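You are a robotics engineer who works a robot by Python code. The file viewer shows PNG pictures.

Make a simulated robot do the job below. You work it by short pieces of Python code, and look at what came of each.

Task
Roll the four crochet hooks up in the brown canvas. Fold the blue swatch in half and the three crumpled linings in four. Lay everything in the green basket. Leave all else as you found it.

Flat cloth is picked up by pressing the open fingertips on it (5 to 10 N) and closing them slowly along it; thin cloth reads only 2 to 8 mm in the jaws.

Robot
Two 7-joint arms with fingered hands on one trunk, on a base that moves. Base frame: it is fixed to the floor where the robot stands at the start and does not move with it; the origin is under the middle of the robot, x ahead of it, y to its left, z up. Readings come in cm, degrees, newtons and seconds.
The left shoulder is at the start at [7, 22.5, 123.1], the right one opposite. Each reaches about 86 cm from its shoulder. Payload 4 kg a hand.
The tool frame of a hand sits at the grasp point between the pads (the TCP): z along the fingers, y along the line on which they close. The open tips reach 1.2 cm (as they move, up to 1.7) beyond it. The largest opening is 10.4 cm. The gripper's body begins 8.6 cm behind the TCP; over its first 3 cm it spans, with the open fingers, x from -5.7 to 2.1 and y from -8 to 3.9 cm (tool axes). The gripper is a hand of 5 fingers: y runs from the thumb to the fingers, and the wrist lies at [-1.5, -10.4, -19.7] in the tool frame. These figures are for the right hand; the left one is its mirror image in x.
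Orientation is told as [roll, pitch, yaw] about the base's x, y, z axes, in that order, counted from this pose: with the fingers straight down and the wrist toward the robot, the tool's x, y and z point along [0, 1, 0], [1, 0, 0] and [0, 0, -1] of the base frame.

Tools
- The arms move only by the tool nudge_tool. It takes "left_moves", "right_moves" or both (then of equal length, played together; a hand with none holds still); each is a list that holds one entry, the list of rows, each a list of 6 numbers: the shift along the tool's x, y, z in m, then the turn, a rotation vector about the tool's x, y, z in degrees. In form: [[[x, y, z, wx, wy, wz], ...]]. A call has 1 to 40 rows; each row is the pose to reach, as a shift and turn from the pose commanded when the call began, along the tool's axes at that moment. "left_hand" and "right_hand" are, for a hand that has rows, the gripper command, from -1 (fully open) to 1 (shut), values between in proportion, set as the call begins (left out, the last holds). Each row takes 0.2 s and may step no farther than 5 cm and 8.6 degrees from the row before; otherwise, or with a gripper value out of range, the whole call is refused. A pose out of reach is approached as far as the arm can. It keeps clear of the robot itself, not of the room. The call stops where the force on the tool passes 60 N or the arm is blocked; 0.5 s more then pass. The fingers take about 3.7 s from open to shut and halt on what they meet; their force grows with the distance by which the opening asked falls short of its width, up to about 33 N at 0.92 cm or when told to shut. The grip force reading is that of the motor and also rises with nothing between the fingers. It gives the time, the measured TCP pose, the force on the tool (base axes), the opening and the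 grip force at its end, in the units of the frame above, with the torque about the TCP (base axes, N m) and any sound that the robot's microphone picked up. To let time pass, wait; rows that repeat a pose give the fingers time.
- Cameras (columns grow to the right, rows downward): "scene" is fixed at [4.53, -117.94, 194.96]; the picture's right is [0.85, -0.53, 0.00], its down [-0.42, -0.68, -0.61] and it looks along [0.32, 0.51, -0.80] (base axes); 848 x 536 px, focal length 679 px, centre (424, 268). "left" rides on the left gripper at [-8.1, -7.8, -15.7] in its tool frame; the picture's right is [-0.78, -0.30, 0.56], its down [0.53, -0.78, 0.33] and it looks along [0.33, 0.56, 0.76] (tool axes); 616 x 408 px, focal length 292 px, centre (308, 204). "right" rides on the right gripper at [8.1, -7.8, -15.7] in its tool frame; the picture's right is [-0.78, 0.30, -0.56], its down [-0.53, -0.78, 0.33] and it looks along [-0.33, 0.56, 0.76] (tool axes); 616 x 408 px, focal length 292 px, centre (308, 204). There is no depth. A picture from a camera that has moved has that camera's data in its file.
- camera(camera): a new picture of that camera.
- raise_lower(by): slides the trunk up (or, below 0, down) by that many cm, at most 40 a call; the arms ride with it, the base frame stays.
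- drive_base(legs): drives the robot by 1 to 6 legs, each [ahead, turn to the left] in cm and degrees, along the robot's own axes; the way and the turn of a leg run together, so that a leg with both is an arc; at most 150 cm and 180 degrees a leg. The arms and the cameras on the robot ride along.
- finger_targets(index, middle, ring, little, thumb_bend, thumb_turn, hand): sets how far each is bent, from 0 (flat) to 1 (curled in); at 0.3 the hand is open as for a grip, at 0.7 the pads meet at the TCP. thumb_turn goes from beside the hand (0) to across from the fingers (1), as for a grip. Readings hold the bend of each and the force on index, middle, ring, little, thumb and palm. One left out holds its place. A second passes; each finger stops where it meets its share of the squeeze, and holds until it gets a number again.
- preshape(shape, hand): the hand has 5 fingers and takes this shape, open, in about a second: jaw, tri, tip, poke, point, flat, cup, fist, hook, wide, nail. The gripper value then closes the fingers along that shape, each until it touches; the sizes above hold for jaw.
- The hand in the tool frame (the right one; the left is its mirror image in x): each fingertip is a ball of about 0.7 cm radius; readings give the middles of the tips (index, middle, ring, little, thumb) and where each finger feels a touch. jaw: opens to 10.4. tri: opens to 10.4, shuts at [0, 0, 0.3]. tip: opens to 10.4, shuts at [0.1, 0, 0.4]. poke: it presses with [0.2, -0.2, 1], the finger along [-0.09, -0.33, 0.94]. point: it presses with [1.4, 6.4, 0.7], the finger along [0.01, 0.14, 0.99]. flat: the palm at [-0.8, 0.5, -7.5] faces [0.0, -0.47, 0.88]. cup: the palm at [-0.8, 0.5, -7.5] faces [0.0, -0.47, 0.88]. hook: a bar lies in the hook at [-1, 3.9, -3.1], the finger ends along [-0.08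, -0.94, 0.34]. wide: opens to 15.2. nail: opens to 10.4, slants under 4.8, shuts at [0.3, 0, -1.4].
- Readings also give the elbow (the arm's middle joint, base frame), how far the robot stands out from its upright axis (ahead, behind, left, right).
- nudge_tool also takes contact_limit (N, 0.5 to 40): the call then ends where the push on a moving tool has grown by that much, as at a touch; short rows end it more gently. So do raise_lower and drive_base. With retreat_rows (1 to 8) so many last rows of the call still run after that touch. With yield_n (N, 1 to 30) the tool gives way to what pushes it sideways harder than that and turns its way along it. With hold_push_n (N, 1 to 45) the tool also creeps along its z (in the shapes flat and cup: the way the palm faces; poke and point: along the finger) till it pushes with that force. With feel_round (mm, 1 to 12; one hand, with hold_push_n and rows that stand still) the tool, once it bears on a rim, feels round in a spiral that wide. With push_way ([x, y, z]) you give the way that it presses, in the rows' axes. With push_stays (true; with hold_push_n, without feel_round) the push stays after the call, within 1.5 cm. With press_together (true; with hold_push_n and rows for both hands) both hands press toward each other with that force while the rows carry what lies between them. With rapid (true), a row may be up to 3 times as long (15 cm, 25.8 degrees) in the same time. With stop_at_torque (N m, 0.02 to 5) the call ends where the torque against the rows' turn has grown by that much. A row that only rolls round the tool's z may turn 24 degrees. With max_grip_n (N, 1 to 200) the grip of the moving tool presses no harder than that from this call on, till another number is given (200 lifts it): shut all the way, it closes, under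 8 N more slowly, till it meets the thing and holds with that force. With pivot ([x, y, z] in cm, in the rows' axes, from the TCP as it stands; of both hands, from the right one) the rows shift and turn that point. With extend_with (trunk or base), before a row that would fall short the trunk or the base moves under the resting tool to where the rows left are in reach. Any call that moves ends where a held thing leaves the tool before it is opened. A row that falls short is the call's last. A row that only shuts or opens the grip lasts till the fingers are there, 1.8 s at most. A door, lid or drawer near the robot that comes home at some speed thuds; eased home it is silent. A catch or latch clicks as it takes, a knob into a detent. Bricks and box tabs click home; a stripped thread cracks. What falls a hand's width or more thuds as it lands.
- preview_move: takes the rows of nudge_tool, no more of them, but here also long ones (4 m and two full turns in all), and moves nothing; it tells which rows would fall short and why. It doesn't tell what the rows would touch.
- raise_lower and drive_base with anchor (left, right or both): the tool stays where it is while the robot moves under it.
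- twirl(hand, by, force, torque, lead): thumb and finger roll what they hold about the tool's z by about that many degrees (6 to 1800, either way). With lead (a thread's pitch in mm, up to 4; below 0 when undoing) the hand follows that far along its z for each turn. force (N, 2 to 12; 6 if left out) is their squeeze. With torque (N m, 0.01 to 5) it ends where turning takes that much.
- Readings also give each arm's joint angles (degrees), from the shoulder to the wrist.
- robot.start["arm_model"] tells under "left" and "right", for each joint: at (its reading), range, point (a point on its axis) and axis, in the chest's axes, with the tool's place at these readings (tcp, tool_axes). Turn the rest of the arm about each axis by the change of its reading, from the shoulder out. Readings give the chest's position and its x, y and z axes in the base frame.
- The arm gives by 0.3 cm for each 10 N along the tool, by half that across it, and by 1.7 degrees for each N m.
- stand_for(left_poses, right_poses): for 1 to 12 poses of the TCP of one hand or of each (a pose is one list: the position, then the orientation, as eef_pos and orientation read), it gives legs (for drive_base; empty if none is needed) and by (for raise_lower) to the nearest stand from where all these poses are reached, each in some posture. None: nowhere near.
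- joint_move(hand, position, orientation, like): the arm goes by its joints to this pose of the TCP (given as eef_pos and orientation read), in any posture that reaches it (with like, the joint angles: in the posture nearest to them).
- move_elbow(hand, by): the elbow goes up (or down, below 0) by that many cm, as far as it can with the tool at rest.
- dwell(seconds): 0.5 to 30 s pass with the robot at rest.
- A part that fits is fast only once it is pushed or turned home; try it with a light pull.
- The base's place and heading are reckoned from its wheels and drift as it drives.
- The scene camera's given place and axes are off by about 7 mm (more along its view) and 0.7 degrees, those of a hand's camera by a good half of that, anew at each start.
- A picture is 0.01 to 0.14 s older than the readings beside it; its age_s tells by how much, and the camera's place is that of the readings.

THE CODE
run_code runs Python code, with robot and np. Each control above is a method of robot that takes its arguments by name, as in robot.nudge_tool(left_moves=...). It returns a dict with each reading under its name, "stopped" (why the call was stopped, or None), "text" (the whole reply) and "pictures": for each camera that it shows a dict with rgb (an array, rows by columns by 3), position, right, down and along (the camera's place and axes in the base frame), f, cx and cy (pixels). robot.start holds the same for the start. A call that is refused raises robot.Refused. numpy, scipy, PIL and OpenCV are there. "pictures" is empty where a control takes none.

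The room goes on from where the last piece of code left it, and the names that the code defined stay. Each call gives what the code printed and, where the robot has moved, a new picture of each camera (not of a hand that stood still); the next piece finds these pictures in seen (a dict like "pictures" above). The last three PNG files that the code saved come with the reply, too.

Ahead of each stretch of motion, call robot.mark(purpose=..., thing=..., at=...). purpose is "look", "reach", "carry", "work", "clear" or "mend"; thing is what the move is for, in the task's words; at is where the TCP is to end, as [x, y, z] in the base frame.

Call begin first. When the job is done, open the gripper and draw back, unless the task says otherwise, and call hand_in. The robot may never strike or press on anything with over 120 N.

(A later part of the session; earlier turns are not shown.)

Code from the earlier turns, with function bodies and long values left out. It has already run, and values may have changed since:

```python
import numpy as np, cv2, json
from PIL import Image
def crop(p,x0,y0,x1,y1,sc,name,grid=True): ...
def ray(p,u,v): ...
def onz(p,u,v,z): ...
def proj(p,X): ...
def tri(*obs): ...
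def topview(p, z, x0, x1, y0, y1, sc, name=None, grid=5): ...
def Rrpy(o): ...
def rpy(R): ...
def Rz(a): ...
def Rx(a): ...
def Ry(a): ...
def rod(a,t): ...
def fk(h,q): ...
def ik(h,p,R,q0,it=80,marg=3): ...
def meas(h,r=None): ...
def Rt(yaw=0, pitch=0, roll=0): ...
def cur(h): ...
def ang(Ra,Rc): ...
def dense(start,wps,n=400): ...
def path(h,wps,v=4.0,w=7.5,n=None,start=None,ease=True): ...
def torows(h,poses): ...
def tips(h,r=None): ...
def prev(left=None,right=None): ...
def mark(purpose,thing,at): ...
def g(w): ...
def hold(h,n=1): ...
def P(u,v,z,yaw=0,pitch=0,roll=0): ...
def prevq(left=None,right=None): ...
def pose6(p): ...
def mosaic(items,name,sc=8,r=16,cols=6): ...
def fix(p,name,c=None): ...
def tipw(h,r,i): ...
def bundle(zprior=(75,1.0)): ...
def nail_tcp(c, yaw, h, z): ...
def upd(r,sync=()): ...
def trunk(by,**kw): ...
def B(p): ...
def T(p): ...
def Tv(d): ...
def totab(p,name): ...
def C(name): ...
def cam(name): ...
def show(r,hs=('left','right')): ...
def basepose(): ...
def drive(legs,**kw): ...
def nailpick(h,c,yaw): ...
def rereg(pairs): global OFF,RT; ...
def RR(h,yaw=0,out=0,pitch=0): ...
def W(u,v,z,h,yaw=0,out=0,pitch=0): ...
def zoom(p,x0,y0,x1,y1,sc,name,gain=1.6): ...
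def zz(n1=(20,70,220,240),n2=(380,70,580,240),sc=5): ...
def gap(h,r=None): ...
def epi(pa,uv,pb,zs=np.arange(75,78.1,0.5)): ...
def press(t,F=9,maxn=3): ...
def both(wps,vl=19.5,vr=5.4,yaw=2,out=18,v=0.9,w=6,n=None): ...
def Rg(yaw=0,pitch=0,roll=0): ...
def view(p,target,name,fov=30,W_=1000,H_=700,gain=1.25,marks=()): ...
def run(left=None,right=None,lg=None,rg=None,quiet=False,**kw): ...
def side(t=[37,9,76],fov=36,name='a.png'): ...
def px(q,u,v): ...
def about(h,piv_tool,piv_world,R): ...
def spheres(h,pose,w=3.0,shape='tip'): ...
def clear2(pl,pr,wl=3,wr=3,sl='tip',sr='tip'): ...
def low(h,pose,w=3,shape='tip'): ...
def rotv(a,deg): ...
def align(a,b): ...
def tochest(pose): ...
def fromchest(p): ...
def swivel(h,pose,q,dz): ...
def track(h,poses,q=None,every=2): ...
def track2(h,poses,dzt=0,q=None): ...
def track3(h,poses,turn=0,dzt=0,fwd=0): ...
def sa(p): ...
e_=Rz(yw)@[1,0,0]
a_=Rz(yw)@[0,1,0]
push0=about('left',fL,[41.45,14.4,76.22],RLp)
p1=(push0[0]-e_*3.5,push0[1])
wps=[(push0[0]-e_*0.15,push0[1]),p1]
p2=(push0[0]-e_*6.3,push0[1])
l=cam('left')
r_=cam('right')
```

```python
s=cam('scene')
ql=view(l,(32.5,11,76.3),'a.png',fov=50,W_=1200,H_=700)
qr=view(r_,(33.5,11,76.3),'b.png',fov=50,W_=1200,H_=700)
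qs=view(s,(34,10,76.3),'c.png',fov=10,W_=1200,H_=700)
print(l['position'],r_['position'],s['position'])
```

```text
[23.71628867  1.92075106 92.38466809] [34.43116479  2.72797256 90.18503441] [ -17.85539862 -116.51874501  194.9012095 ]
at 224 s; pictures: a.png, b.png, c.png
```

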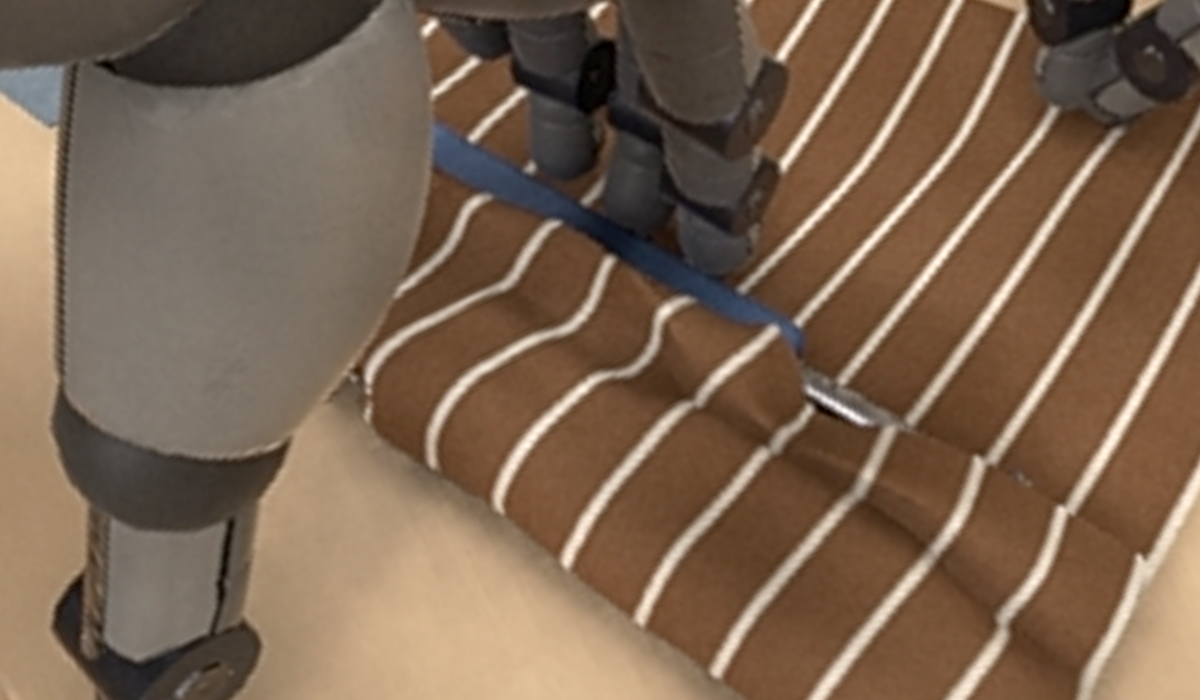

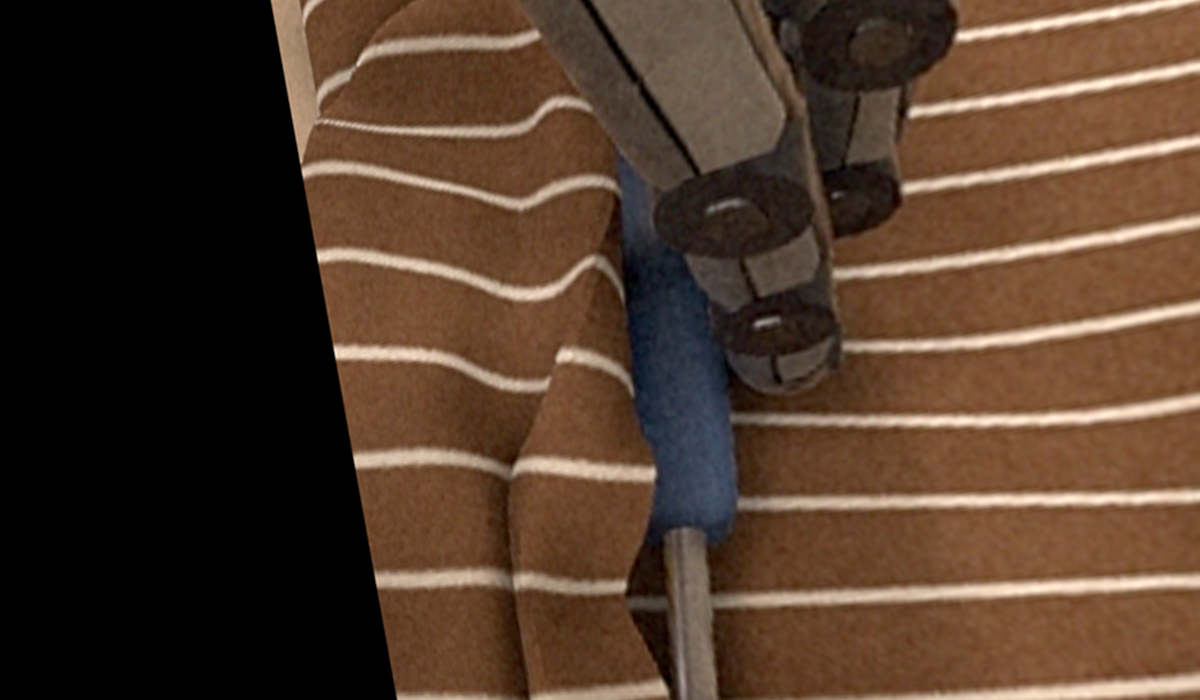

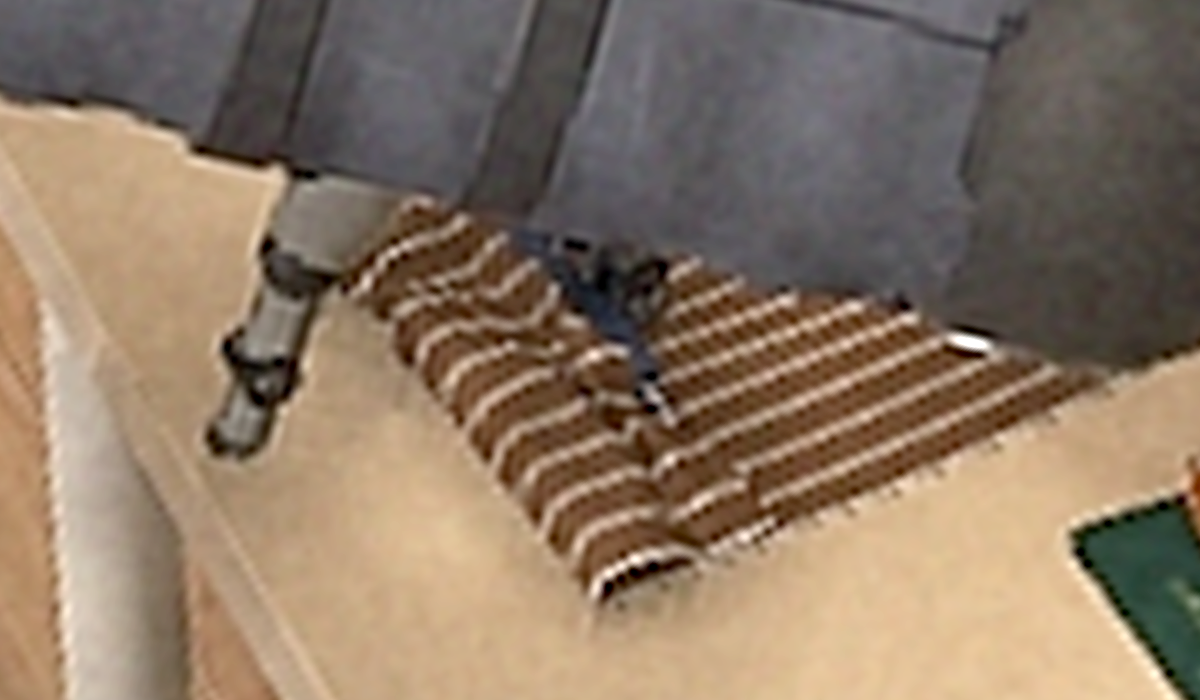

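```python
for n,a,b in [('s1 edge',(775,327),(655,475)),('s1 crease',(697,403),(513,465)),('s2 ridge',(665,312),(560,355)),('s2 valley',(625,370),(535,387)),('s3 ridge',(610,260),(597,260)),('s3 valley',(575,322),(535,295)),('s4 ridge',(548,226),(590,180)),('s4 valley',(512,280),(520,205)),('s5 ridge',(480,200),(565,102)),('s5 valley',(450,245),(520,130)),('B root',(806,380),(686,530)),('s0 edge',(812,410),(626,588)),('s0 crease',(770,452),(515,578))]:
    X,e=tri((ql,*a),(qr,*b));print(n,X,e,sa(X))
print(sa(tips('left')[0]),sa(tips('left')[1]),sa(tips('left')[2]))
```

```text
s1 edge [34.35  9.02 77.02] [0.02, 0.02] [35.47  1.68 77.02]
s1 crease [32.69  9.11 76.61] [0.03, 0.03] [33.87  2.11 76.61]
s2 ridge [33.12 10.23 77.39] [0.0, 0.0] [34.52  3.12 77.39]
s2 valley [32.71 10.62 75.91] [0.02, 0.02] [34.2   3.59 75.91]
s3 ridge [33.38 11.7  77.22] [0.02, 0.02] [35.08  4.5  77.22]
s3 valley [32.58 11.67 76.36] [0.01, 0.01] [34.29  4.64 76.36]
s4 ridge [33.16 12.9  77.26] [0.02, 0.02] [35.12  5.72 77.26]
s4 valley [32.24 12.79 76.74] [0.02, 0.02] [34.19  5.81 76.74]
s5 ridge [32.69 14.04 77.37] [0.03, 0.03] [34.89  6.94 77.37]
s5 valley [32.05 14.12 76.68] [0.01, 0.01] [34.29  7.15 76.68]
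B root [34.77  8.71 75.82] [0.17, 0.17] [35.82  1.29 75.82]
s0 edge [34.14  7.97 76.12] [0.01, 0.01] [35.05  0.7  76.12]
s0 crease [32.9   7.81 76.45] [0.02, 0.02] [33.8   0.8  76.45]
[37.18  3.63 76.47] [37.32  5.34 76.21] [37.37  7.04 76.52]
at 224 s; pictures: none, as the robot has not moved
```

```python
p,R=cur('left');ez=np.array([0,0,1.])
wps=[(p+e_*0.25+ez*0.7+a_*0.6,R),(p-e_*0.3+ez*1.0+a_*1.6,R),(p-e_*1.5+ez*0.95+a_*1.7,R),(p-e_*2.1+ez*1.25+a_*1.7,R),(p-e_*2.5+ez*2.0+a_*1.7,R),(p-e_*2.6+ez*3.2+a_*1.7,R)]
mark('work','brown canvas flap over the blue hook',wps[-1][0])
r=run(left=path('left',wps,v=0.5))
l=cam('left');r_=cam('right')
ql=view(l,(32.5,11,76.3),'a.png',fov=50,W_=1200,H_=700)
qr=view(r_,(33.5,11,76.3),'b.png',fov=50,W_=1200,H_=700)
```

```text
t 227.9 stopped: None chest z 120.97
  left uvz [26.77 12.12 80.01] rpy [0.2 1.7 9. ] F [ 0.9  1.9 -0.7] w 9.61 gf 0.1 ff [0.0, 0.0, 0.0, 0.1, 0.0, 0.0]
    idx [32.68 12.41 79.67] thb [20.83 11.15 80.1 ] mid [32.5 14.1 79.4] q [35, 19, -86, 122, 1, -107, 93] elb [17. 43. 95.]
  | stops so far: 1
at 228 s; pictures: scene, left, a.png, b.png
```

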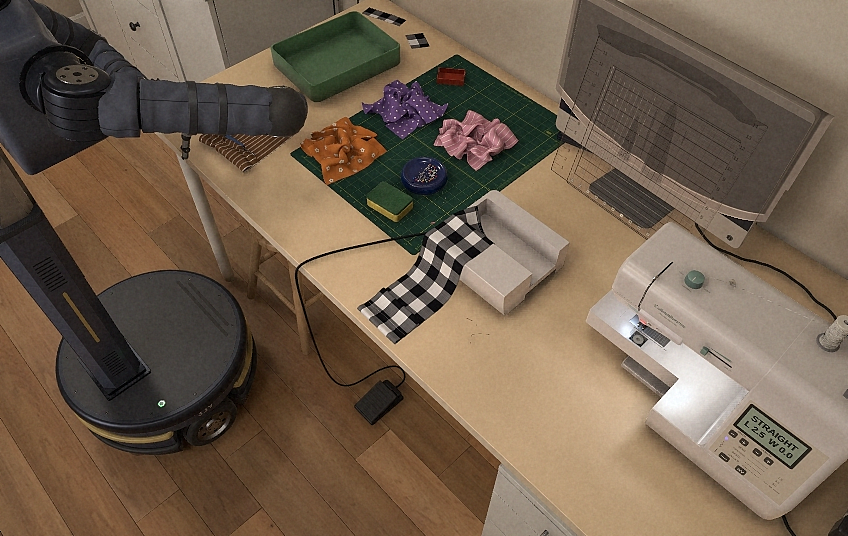

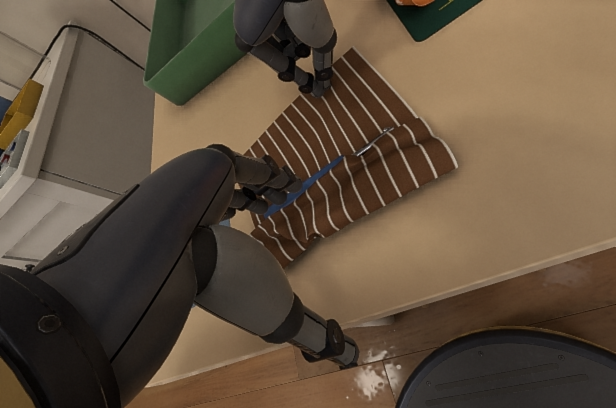

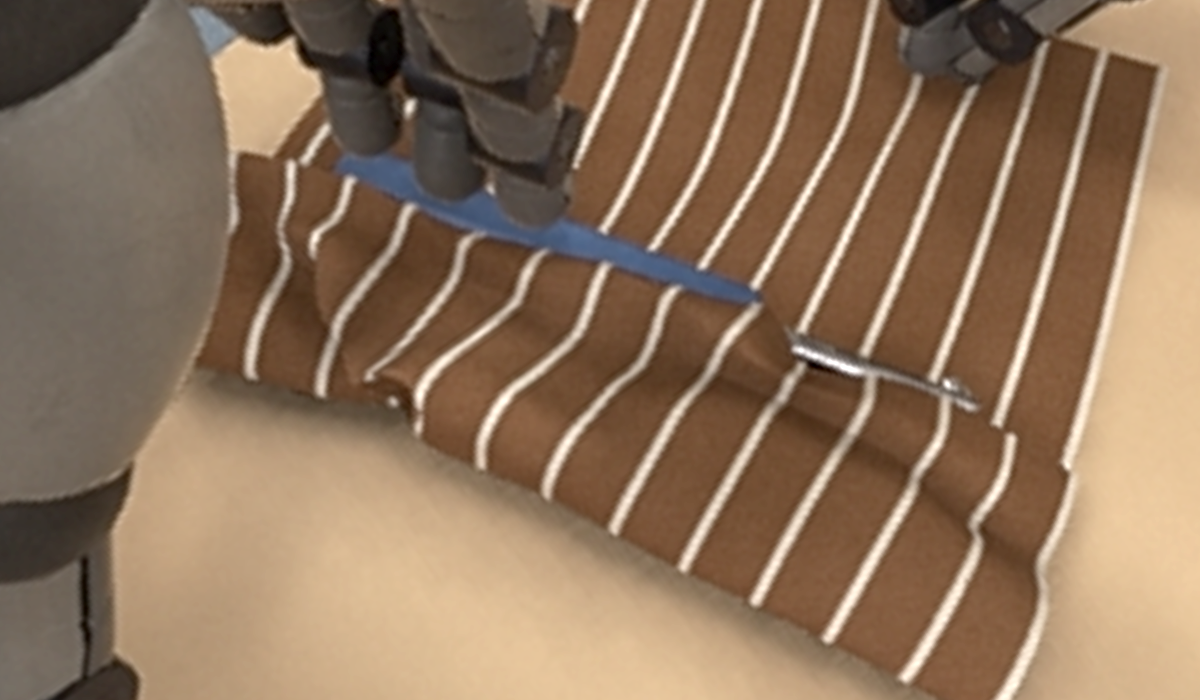

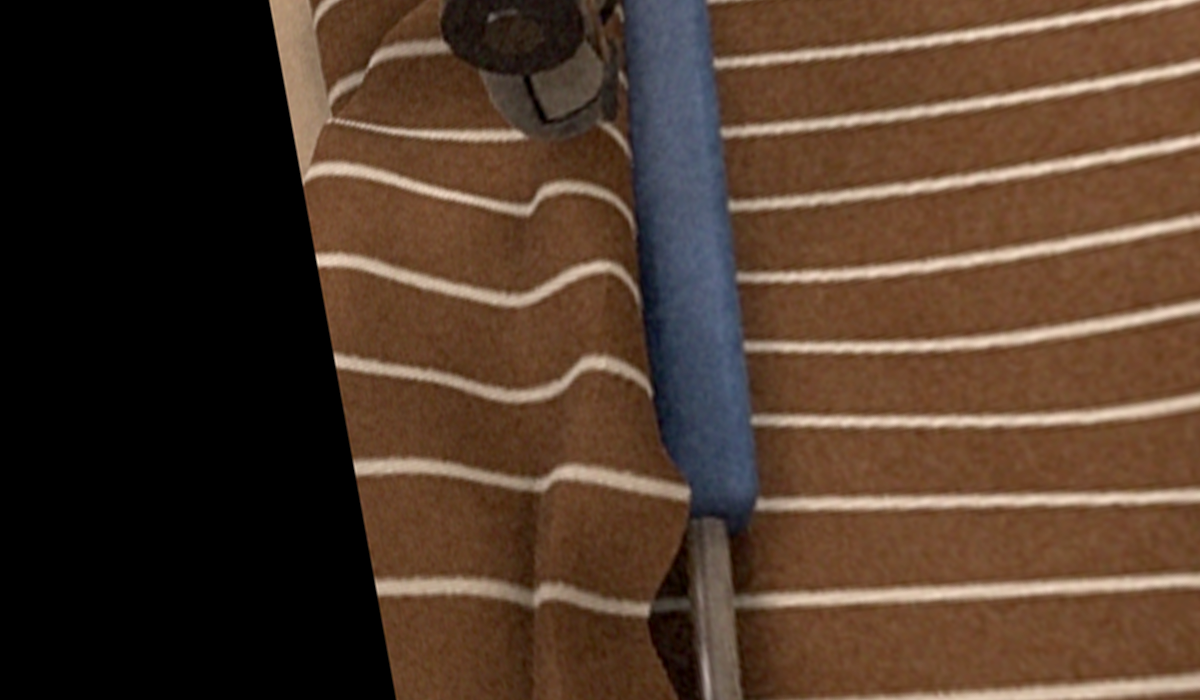

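```python
def SA(s,a,z): return e_*s+a_*a+ez*z
r=upd(robot.preshape(shape='tip',hand='left'))
R=Rt(12,1,0);tg=(SA(35.05,6.0,77.42),R)
print(clear2(tg,cur('right'),2,0))
mark('reach','brown canvas flap',tg[0])
ps=path('left',[(SA(33.5,6.1,80.0),R),(SA(35.05,6.0,79.2),R)],n=14)
r=run(left=ps,lg=g(2.0),max_grip_n=20)
l=cam('left');r_=cam('right')
ql=view(l,(32.5,11,76.3),'a.png',fov=50,W_=1200,H_=700)
qr=view(r_,(33.5,11,76.3),'b.png',fov=50,W_=1200,H_=700)
print(sa(tips('left')[0]),sa(tips('left')[4]))
```

```text
(0.8, [27.0, 3.0, 94.0])
t 234.7 stopped: None chest z 120.98
  left uvz [33.02 13.08 79.21] rpy [-0.   0.9 12.1] F [ 0.1 -0.5  0.5] w 1.91 gf 0.0 ff [0.0, 0.0, 0.0, 0.0, 0.0, 0.0]
    idx [34.7  13.44 78.78] thb [31.31 12.63 78.96] mid [32.5 13.9 83.9] q [39, 20, -83, 114, 5, -100, 92] elb [19. 43. 97.]
  | stops so far: 1
[36.73  5.93 78.78] [33.26  5.85 78.96]
at 235 s; pictures: scene, left, a.png, b.png
```

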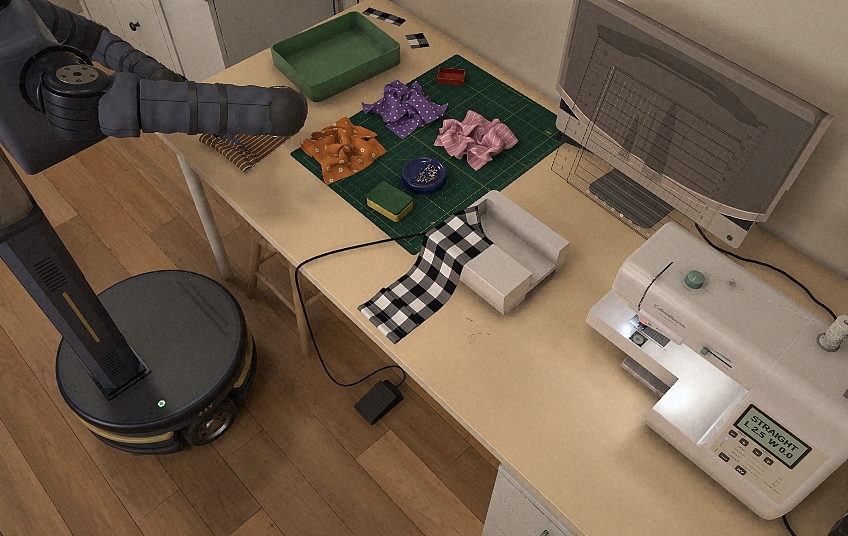

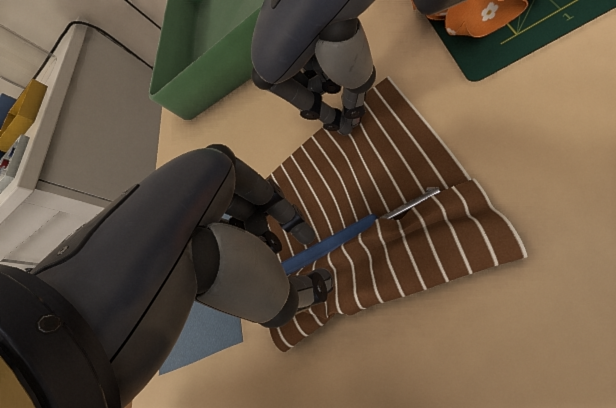

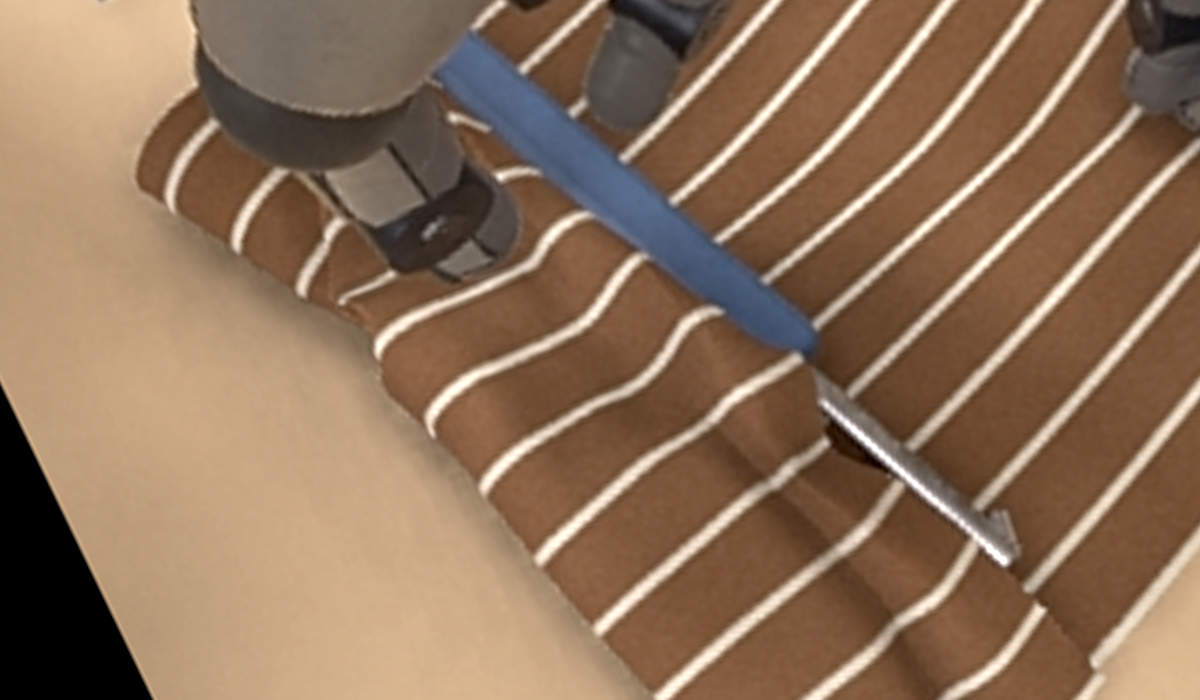

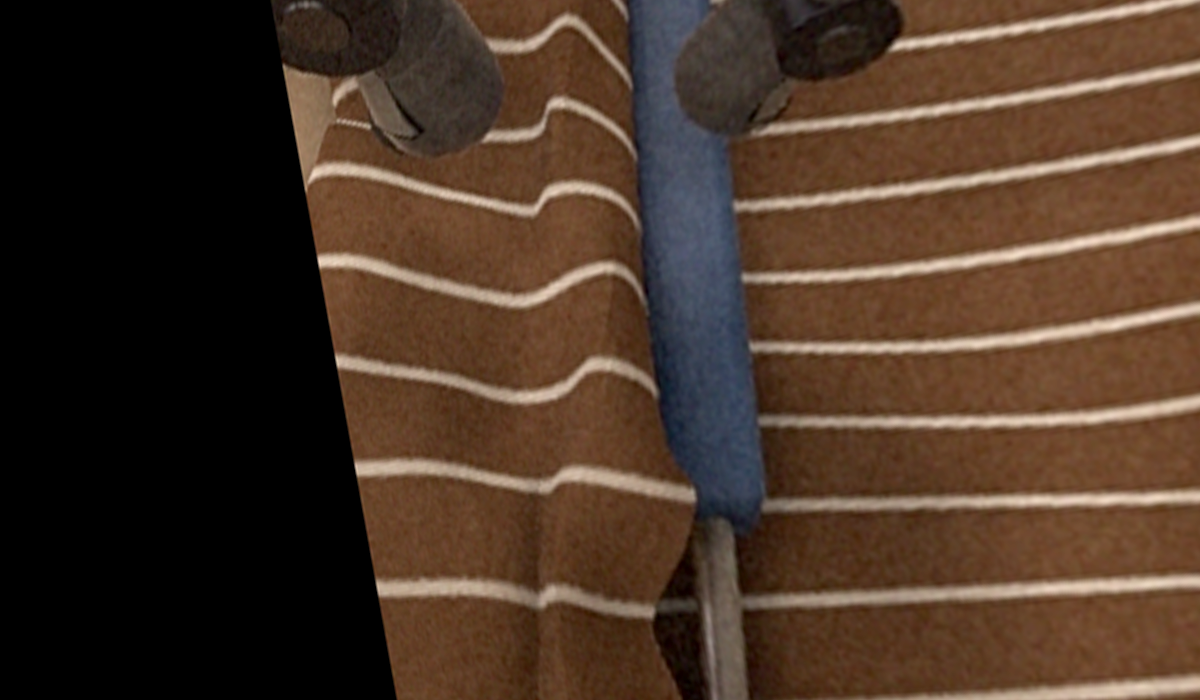

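```python
R=Rt(12,0,0);tg=(SA(35.0,6.0,77.3),R)
r=run(left=path('left',[tg],v=0.6),contact_limit=6)
mark('work','brown canvas flap over the blue hook',tg[0])
r=run(left=hold('left',10),lg=1,max_grip_n=7.5)
print(gap('left'))
l=cam('left');r_=cam('right')
ql=view(l,(32.5,11,76.3),'a.png',fov=50,W_=1200,H_=700)
qr=view(r_,(33.5,11,76.3),'b.png',fov=50,W_=1200,H_=700)
print(sa(tips('left')[0]),sa(tips('left')[4]))
```

```text
t 238.4 stopped: None chest z 120.99
  left uvz [33.   13.09 77.57] rpy [ 0.1 -0.4 12. ] F [1.5 0.6 5.2] w 1.94 gf 0.2 ff [0.0, 0.0, 0.0, 0.0, 0.7, 0.0]
    idx [34.69 13.44 77.18] thb [31.33 12.73 77.26] mid [32.4 13.8 82.3] q [38, 20, -84, 112, 2, -98, 93] elb [18. 43. 96.]
  | left_touch: [-, -, -, -, [-0.44, -2.1, 1.24]] | stops so far: 1
t 241.7 stopped: None chest z 120.98
  left uvz [32.94 13.02 77.57] rpy [ 0.  -0.2 12. ] F [-0.6  0.   6.9] w 0.0 gf 4.9 ff [0.0, 0.1, 0.1, 0.0, 1.1, 0.0]
    idx [32.98 12.87 77.21] thb [31.57 12.71 77.22] mid [32.3 13.8 82.9] q [38, 20, -84, 112, 2, -98, 93] elb [18. 43. 96.]
  | left_touch: [-, -, -, -, [-0.34, -1.66, 1.11]] | stops so far: 1
1.42
[34.94  5.73 77.21] [33.53  5.86 77.22]
at 242 s; pictures: scene, left, a.png, b.png
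```

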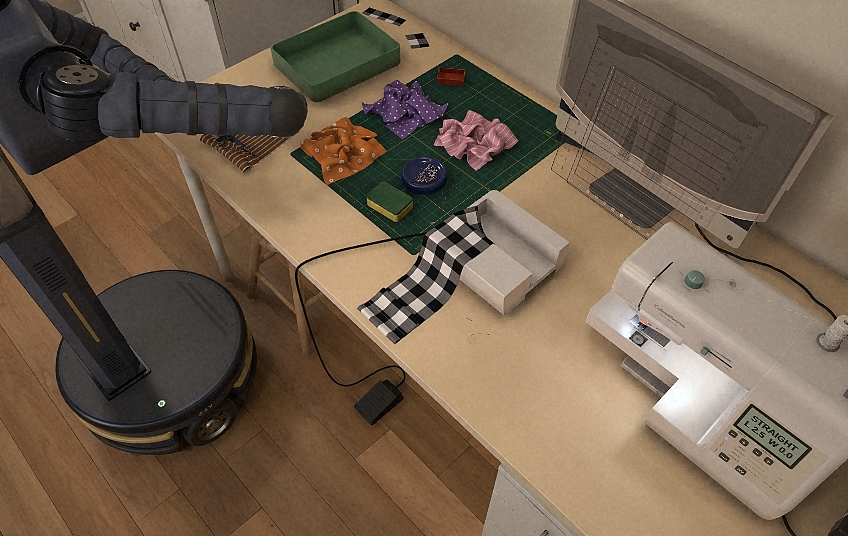

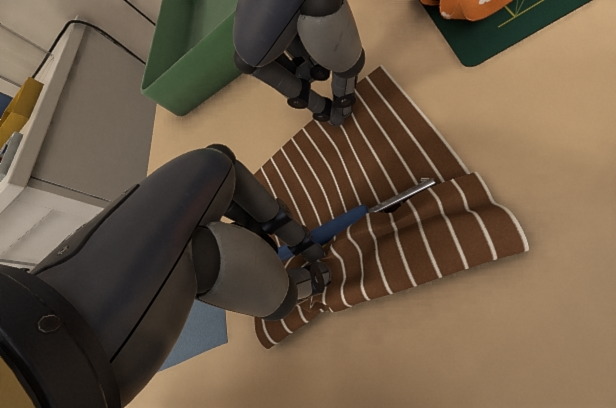

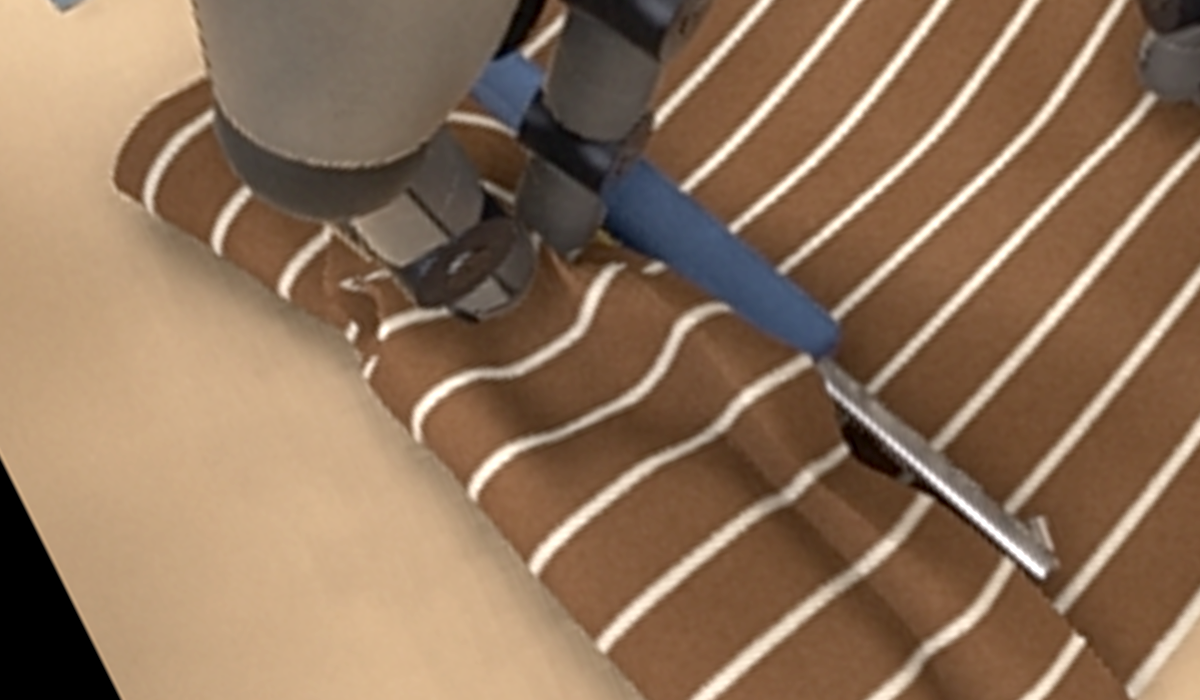

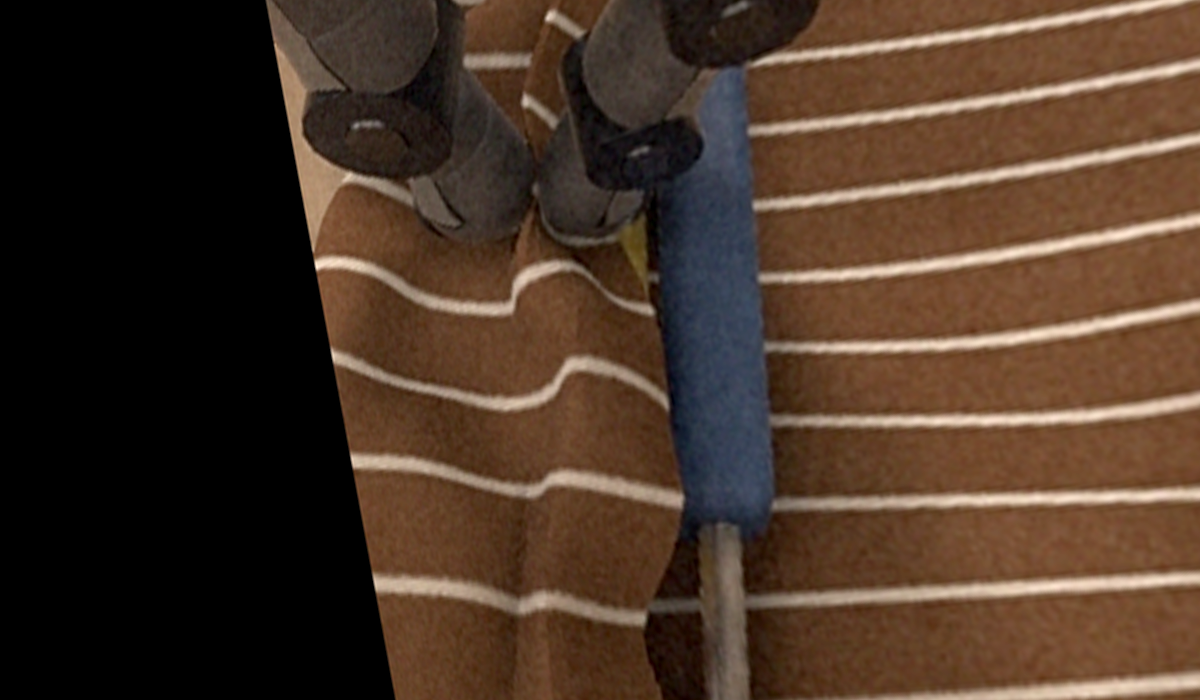

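```python
R=Rt(12,0,0)
r=run(left=path('left',[(SA(34.8,6.0,78.4),R),(SA(35.0,6.0,79.0),R),(SA(35.8,6.0,79.0),R)],v=0.5),lg=1,max_grip_n=9)
print(gap('left'))
l=cam('left');r_=cam('right')
ql=view(l,(32.5,11,76.3),'a.png',fov=50,W_=1200,H_=700)
qr=view(r_,(33.5,12,76.8),'b.png',fov=50,W_=1200,H_=700)
print(sa(tips('left')[0]),sa(tips('left')[4]))
```

```text
t 246.2 stopped: None chest z 120.98
  left uvz [33.76 13.23 79.04] rpy [ 0.1 -0.3 12. ] F [0.5 1.3 0.8] w 0.0 gf 8.9 ff [0.0, 0.1, 0.1, 0.0, 0.0, 0.0]
    idx [33.87 13.05 78.67] thb [32.49 13.07 78.71] mid [33.3 14.1 84.9] q [39, 20, -82, 113, 4, -100, 91] elb [19. 43. 97.]
  | stops so far: 1
1.38
[35.84  5.72 78.67] [34.5   6.03 78.71]
at 247 s; pictures: scene, left, a.png, b.png
```

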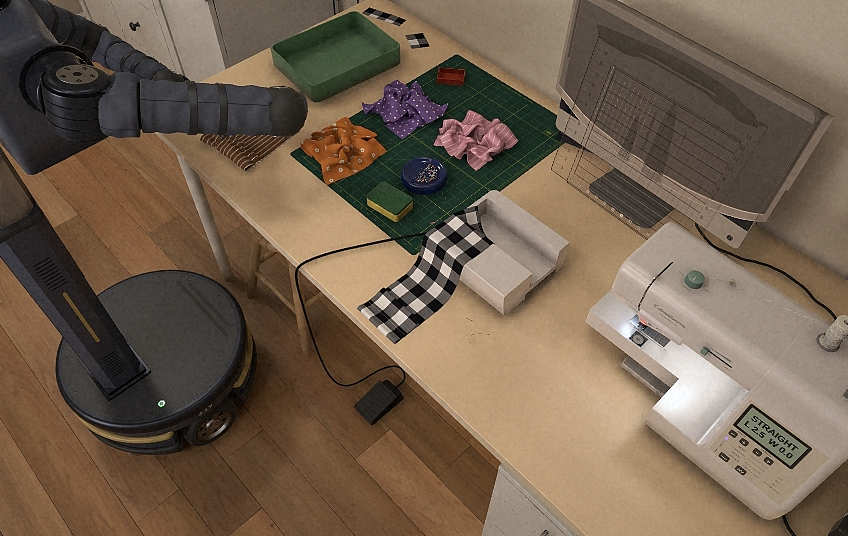

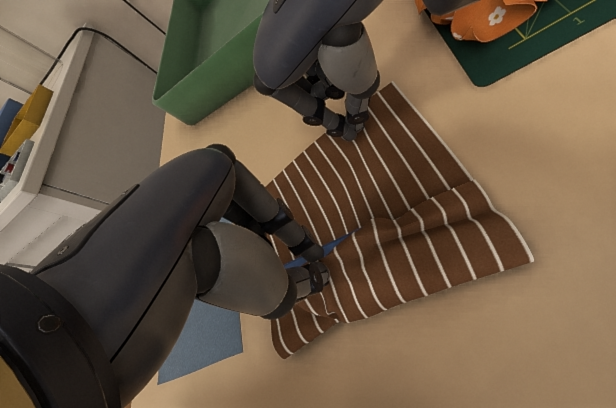

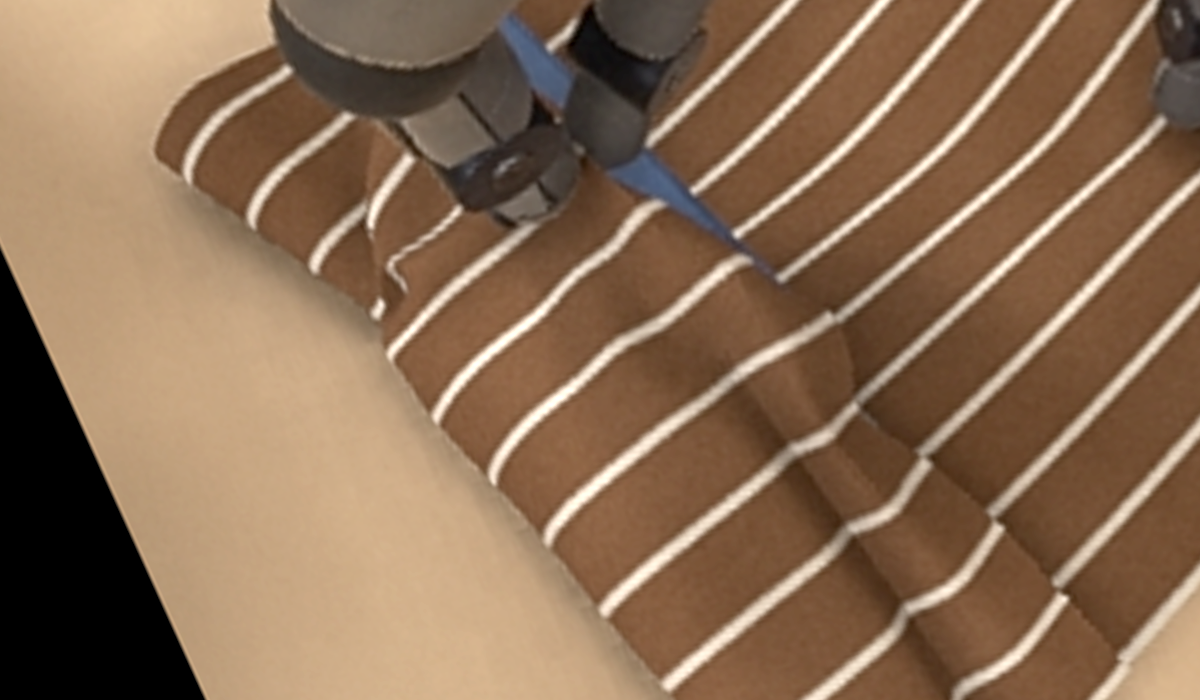

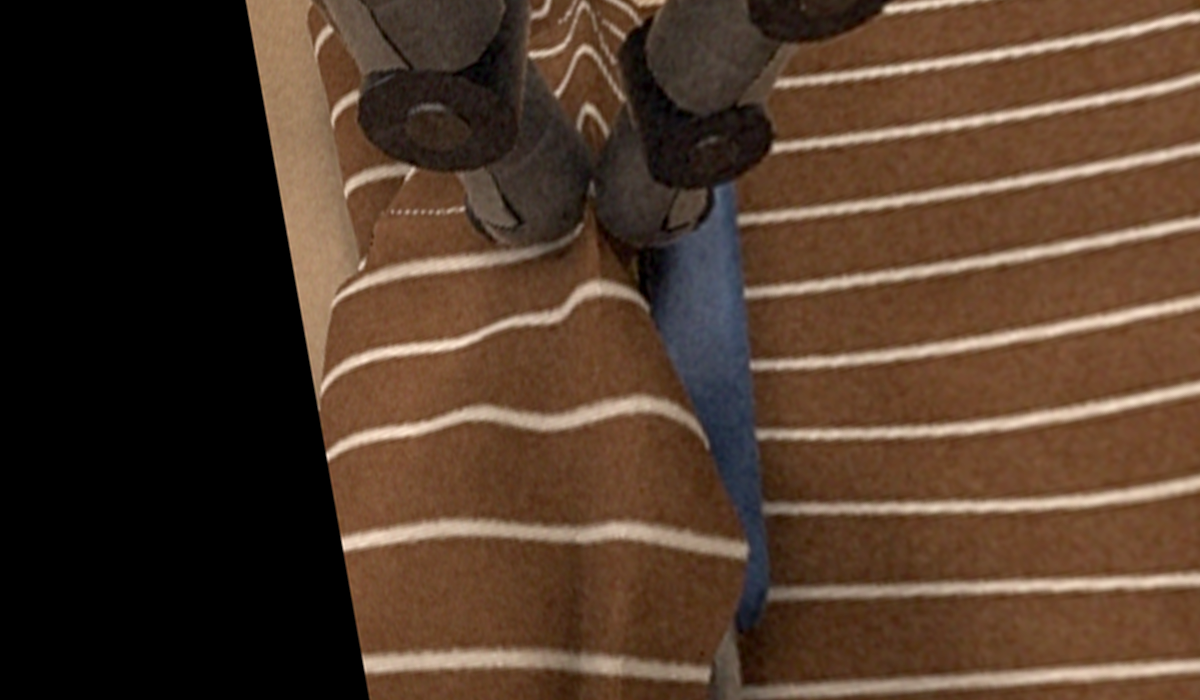

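```python
w1=(SA(37.0,6.0,78.6),Rt(12,0,-2));w2=(SA(37.9,6.0,78.0),Rt(12,0,-4));w3=(SA(38.1,6.0,77.4),Rt(12,0,-4))
print([clear2(w,cur('right'),0,0) for w in (w1,w2,w3)], clear2((w3[0],Rt(12,0,4)),cur('right'),0,0), w3[1][:,2])
```

```text
[(0.6, [28.0, 4.0, 96.0]), (0.2, [29.0, 5.0, 95.0]), (-0.3, [29.0, 5.0, 95.0])] (-2.2, [30.0, 2.0, 94.0]) [ 0.01450319 -0.06823213 -0.99756405]
at 247 s; pictures: none, as the robot has not moved
```

```python
w1=(SA(37.0,6.0,78.6),Rt(12,0,-3));w2=(SA(37.7,6.0,78.0),Rt(12,0,-6));w3=(SA(37.9,6.0,77.5),Rt(12,0,-6))
r=run(left=path('left',[w1,w2,w3],v=0.5))
print(gap('left'))
l=cam('left');r_=cam('right')
ql=view(l,(33.5,11,76.3),'a.png',fov=55,W_=1200,H_=700)
qr=view(r_,(34.5,12,76.8),'b.png',fov=55,W_=1200,H_=700)
print(sa(tips('left')[0]),sa(tips('left')[4]))
```

```text
t 250.4 stopped: None chest z 121.01
  left uvz [35.76 13.68 77.55] rpy [-5.9 -0.2 12. ] F [-0.4  0.4  2.5] w 0.0 gf 8.8 ff [0.0, 0.0, 0.0, 0.0, 0.0, 0.1]
    idx [35.87 13.47 77.2 ] thb [34.5  13.49 77.22] mid [35.2 15.1 83.3] q [38, 24, -81, 111, 4, -89, 93] elb [18. 45. 97.]
  | stops so far: 1
1.38
[37.89  5.71 77.2 ] [36.55  6.03 77.22]
at 251 s; pictures: scene, left, a.png, b.png
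```

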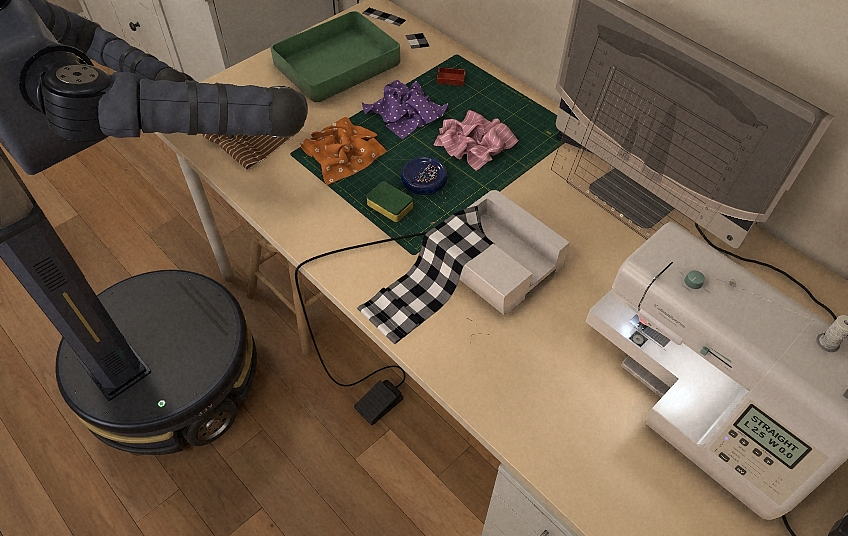

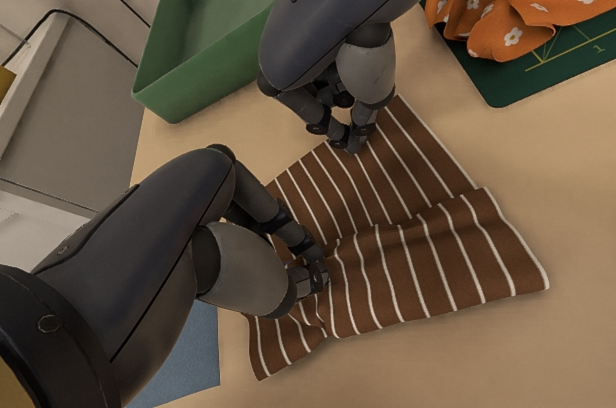

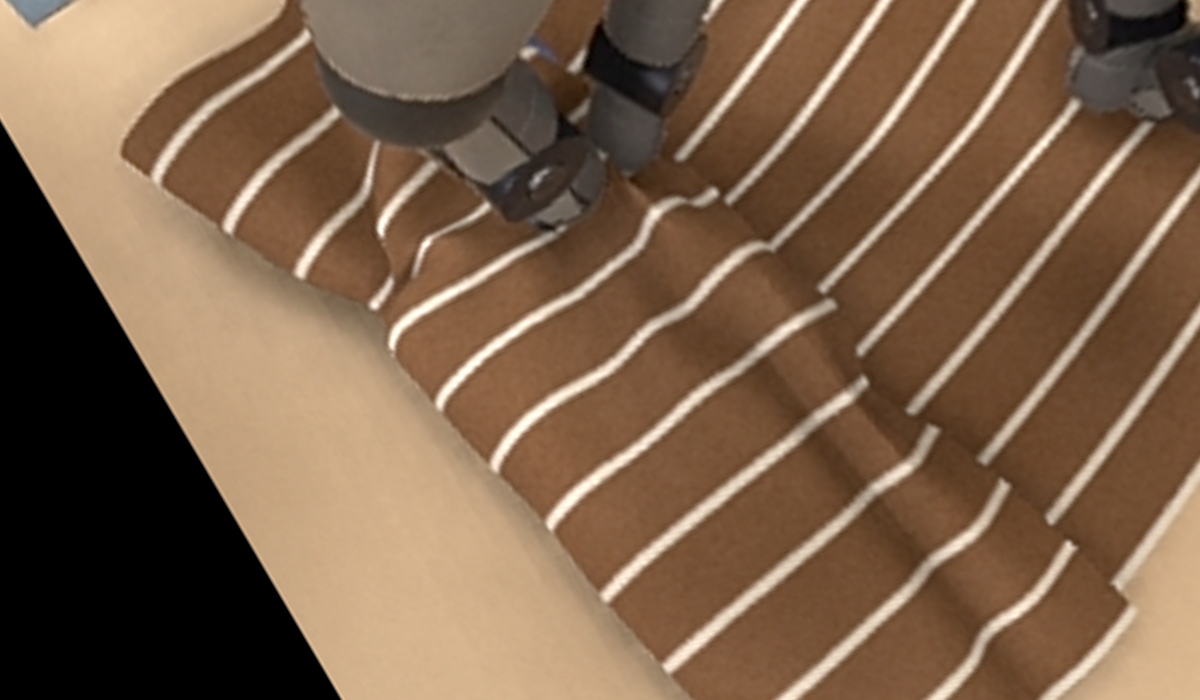

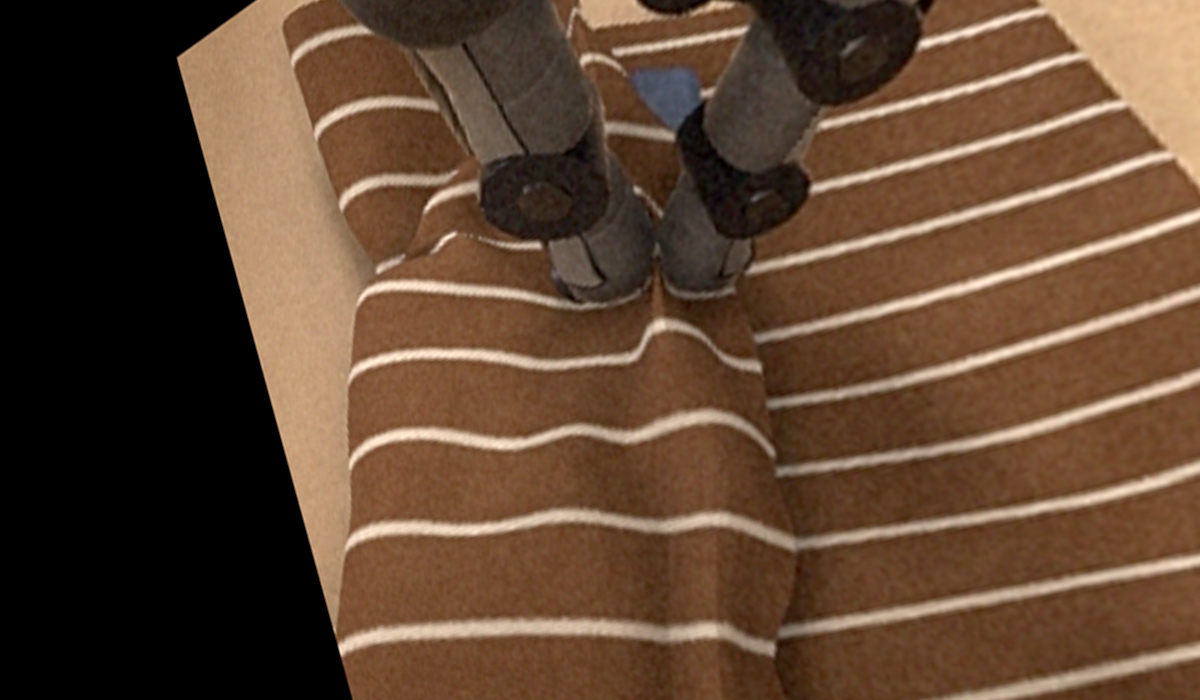

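```python
mark('clear','brown canvas flap',SA(37.6,6.0,79.2))
r=run(left=hold('left',2)+path('left',[(SA(37.8,6.0,77.9),Rt(12,0,-6)),(SA(37.6,6.0,79.2),Rt(12,0,-7))],n=7),lg=g(2.9),max_grip_n=20)
l=cam('left');r_=cam('right')
ql=view(l,(33.5,11,76.3),'a.png',fov=55,W_=1200,H_=700)
qr=view(r_,(34.5,12,76.8),'b.png',fov=55,W_=1200,H_=700)
topview(l,76.3,24,50,-2,28,35,'c.png',grid=2)
```

```text
t 253.9 stopped: None chest z 121.0
  left uvz [35.53 13.66 79.23] rpy [-6.9 -0.3 12. ] F [ 0.2  2.4 -0.2] w 2.95 gf 0.0 ff [0.0, 0.0, 0.0, 0.1, 0.0, 0.0]
    idx [37.68 14.08 78.88] thb [33.39 13.24 78.91] mid [34.9 14.9 83.9] q [38, 25, -80, 114, 4, -91, 93] elb [18. 46. 97.]
  | stops so far: 1
at 254 s; pictures: scene, left, a.png, b.png, c.png
```

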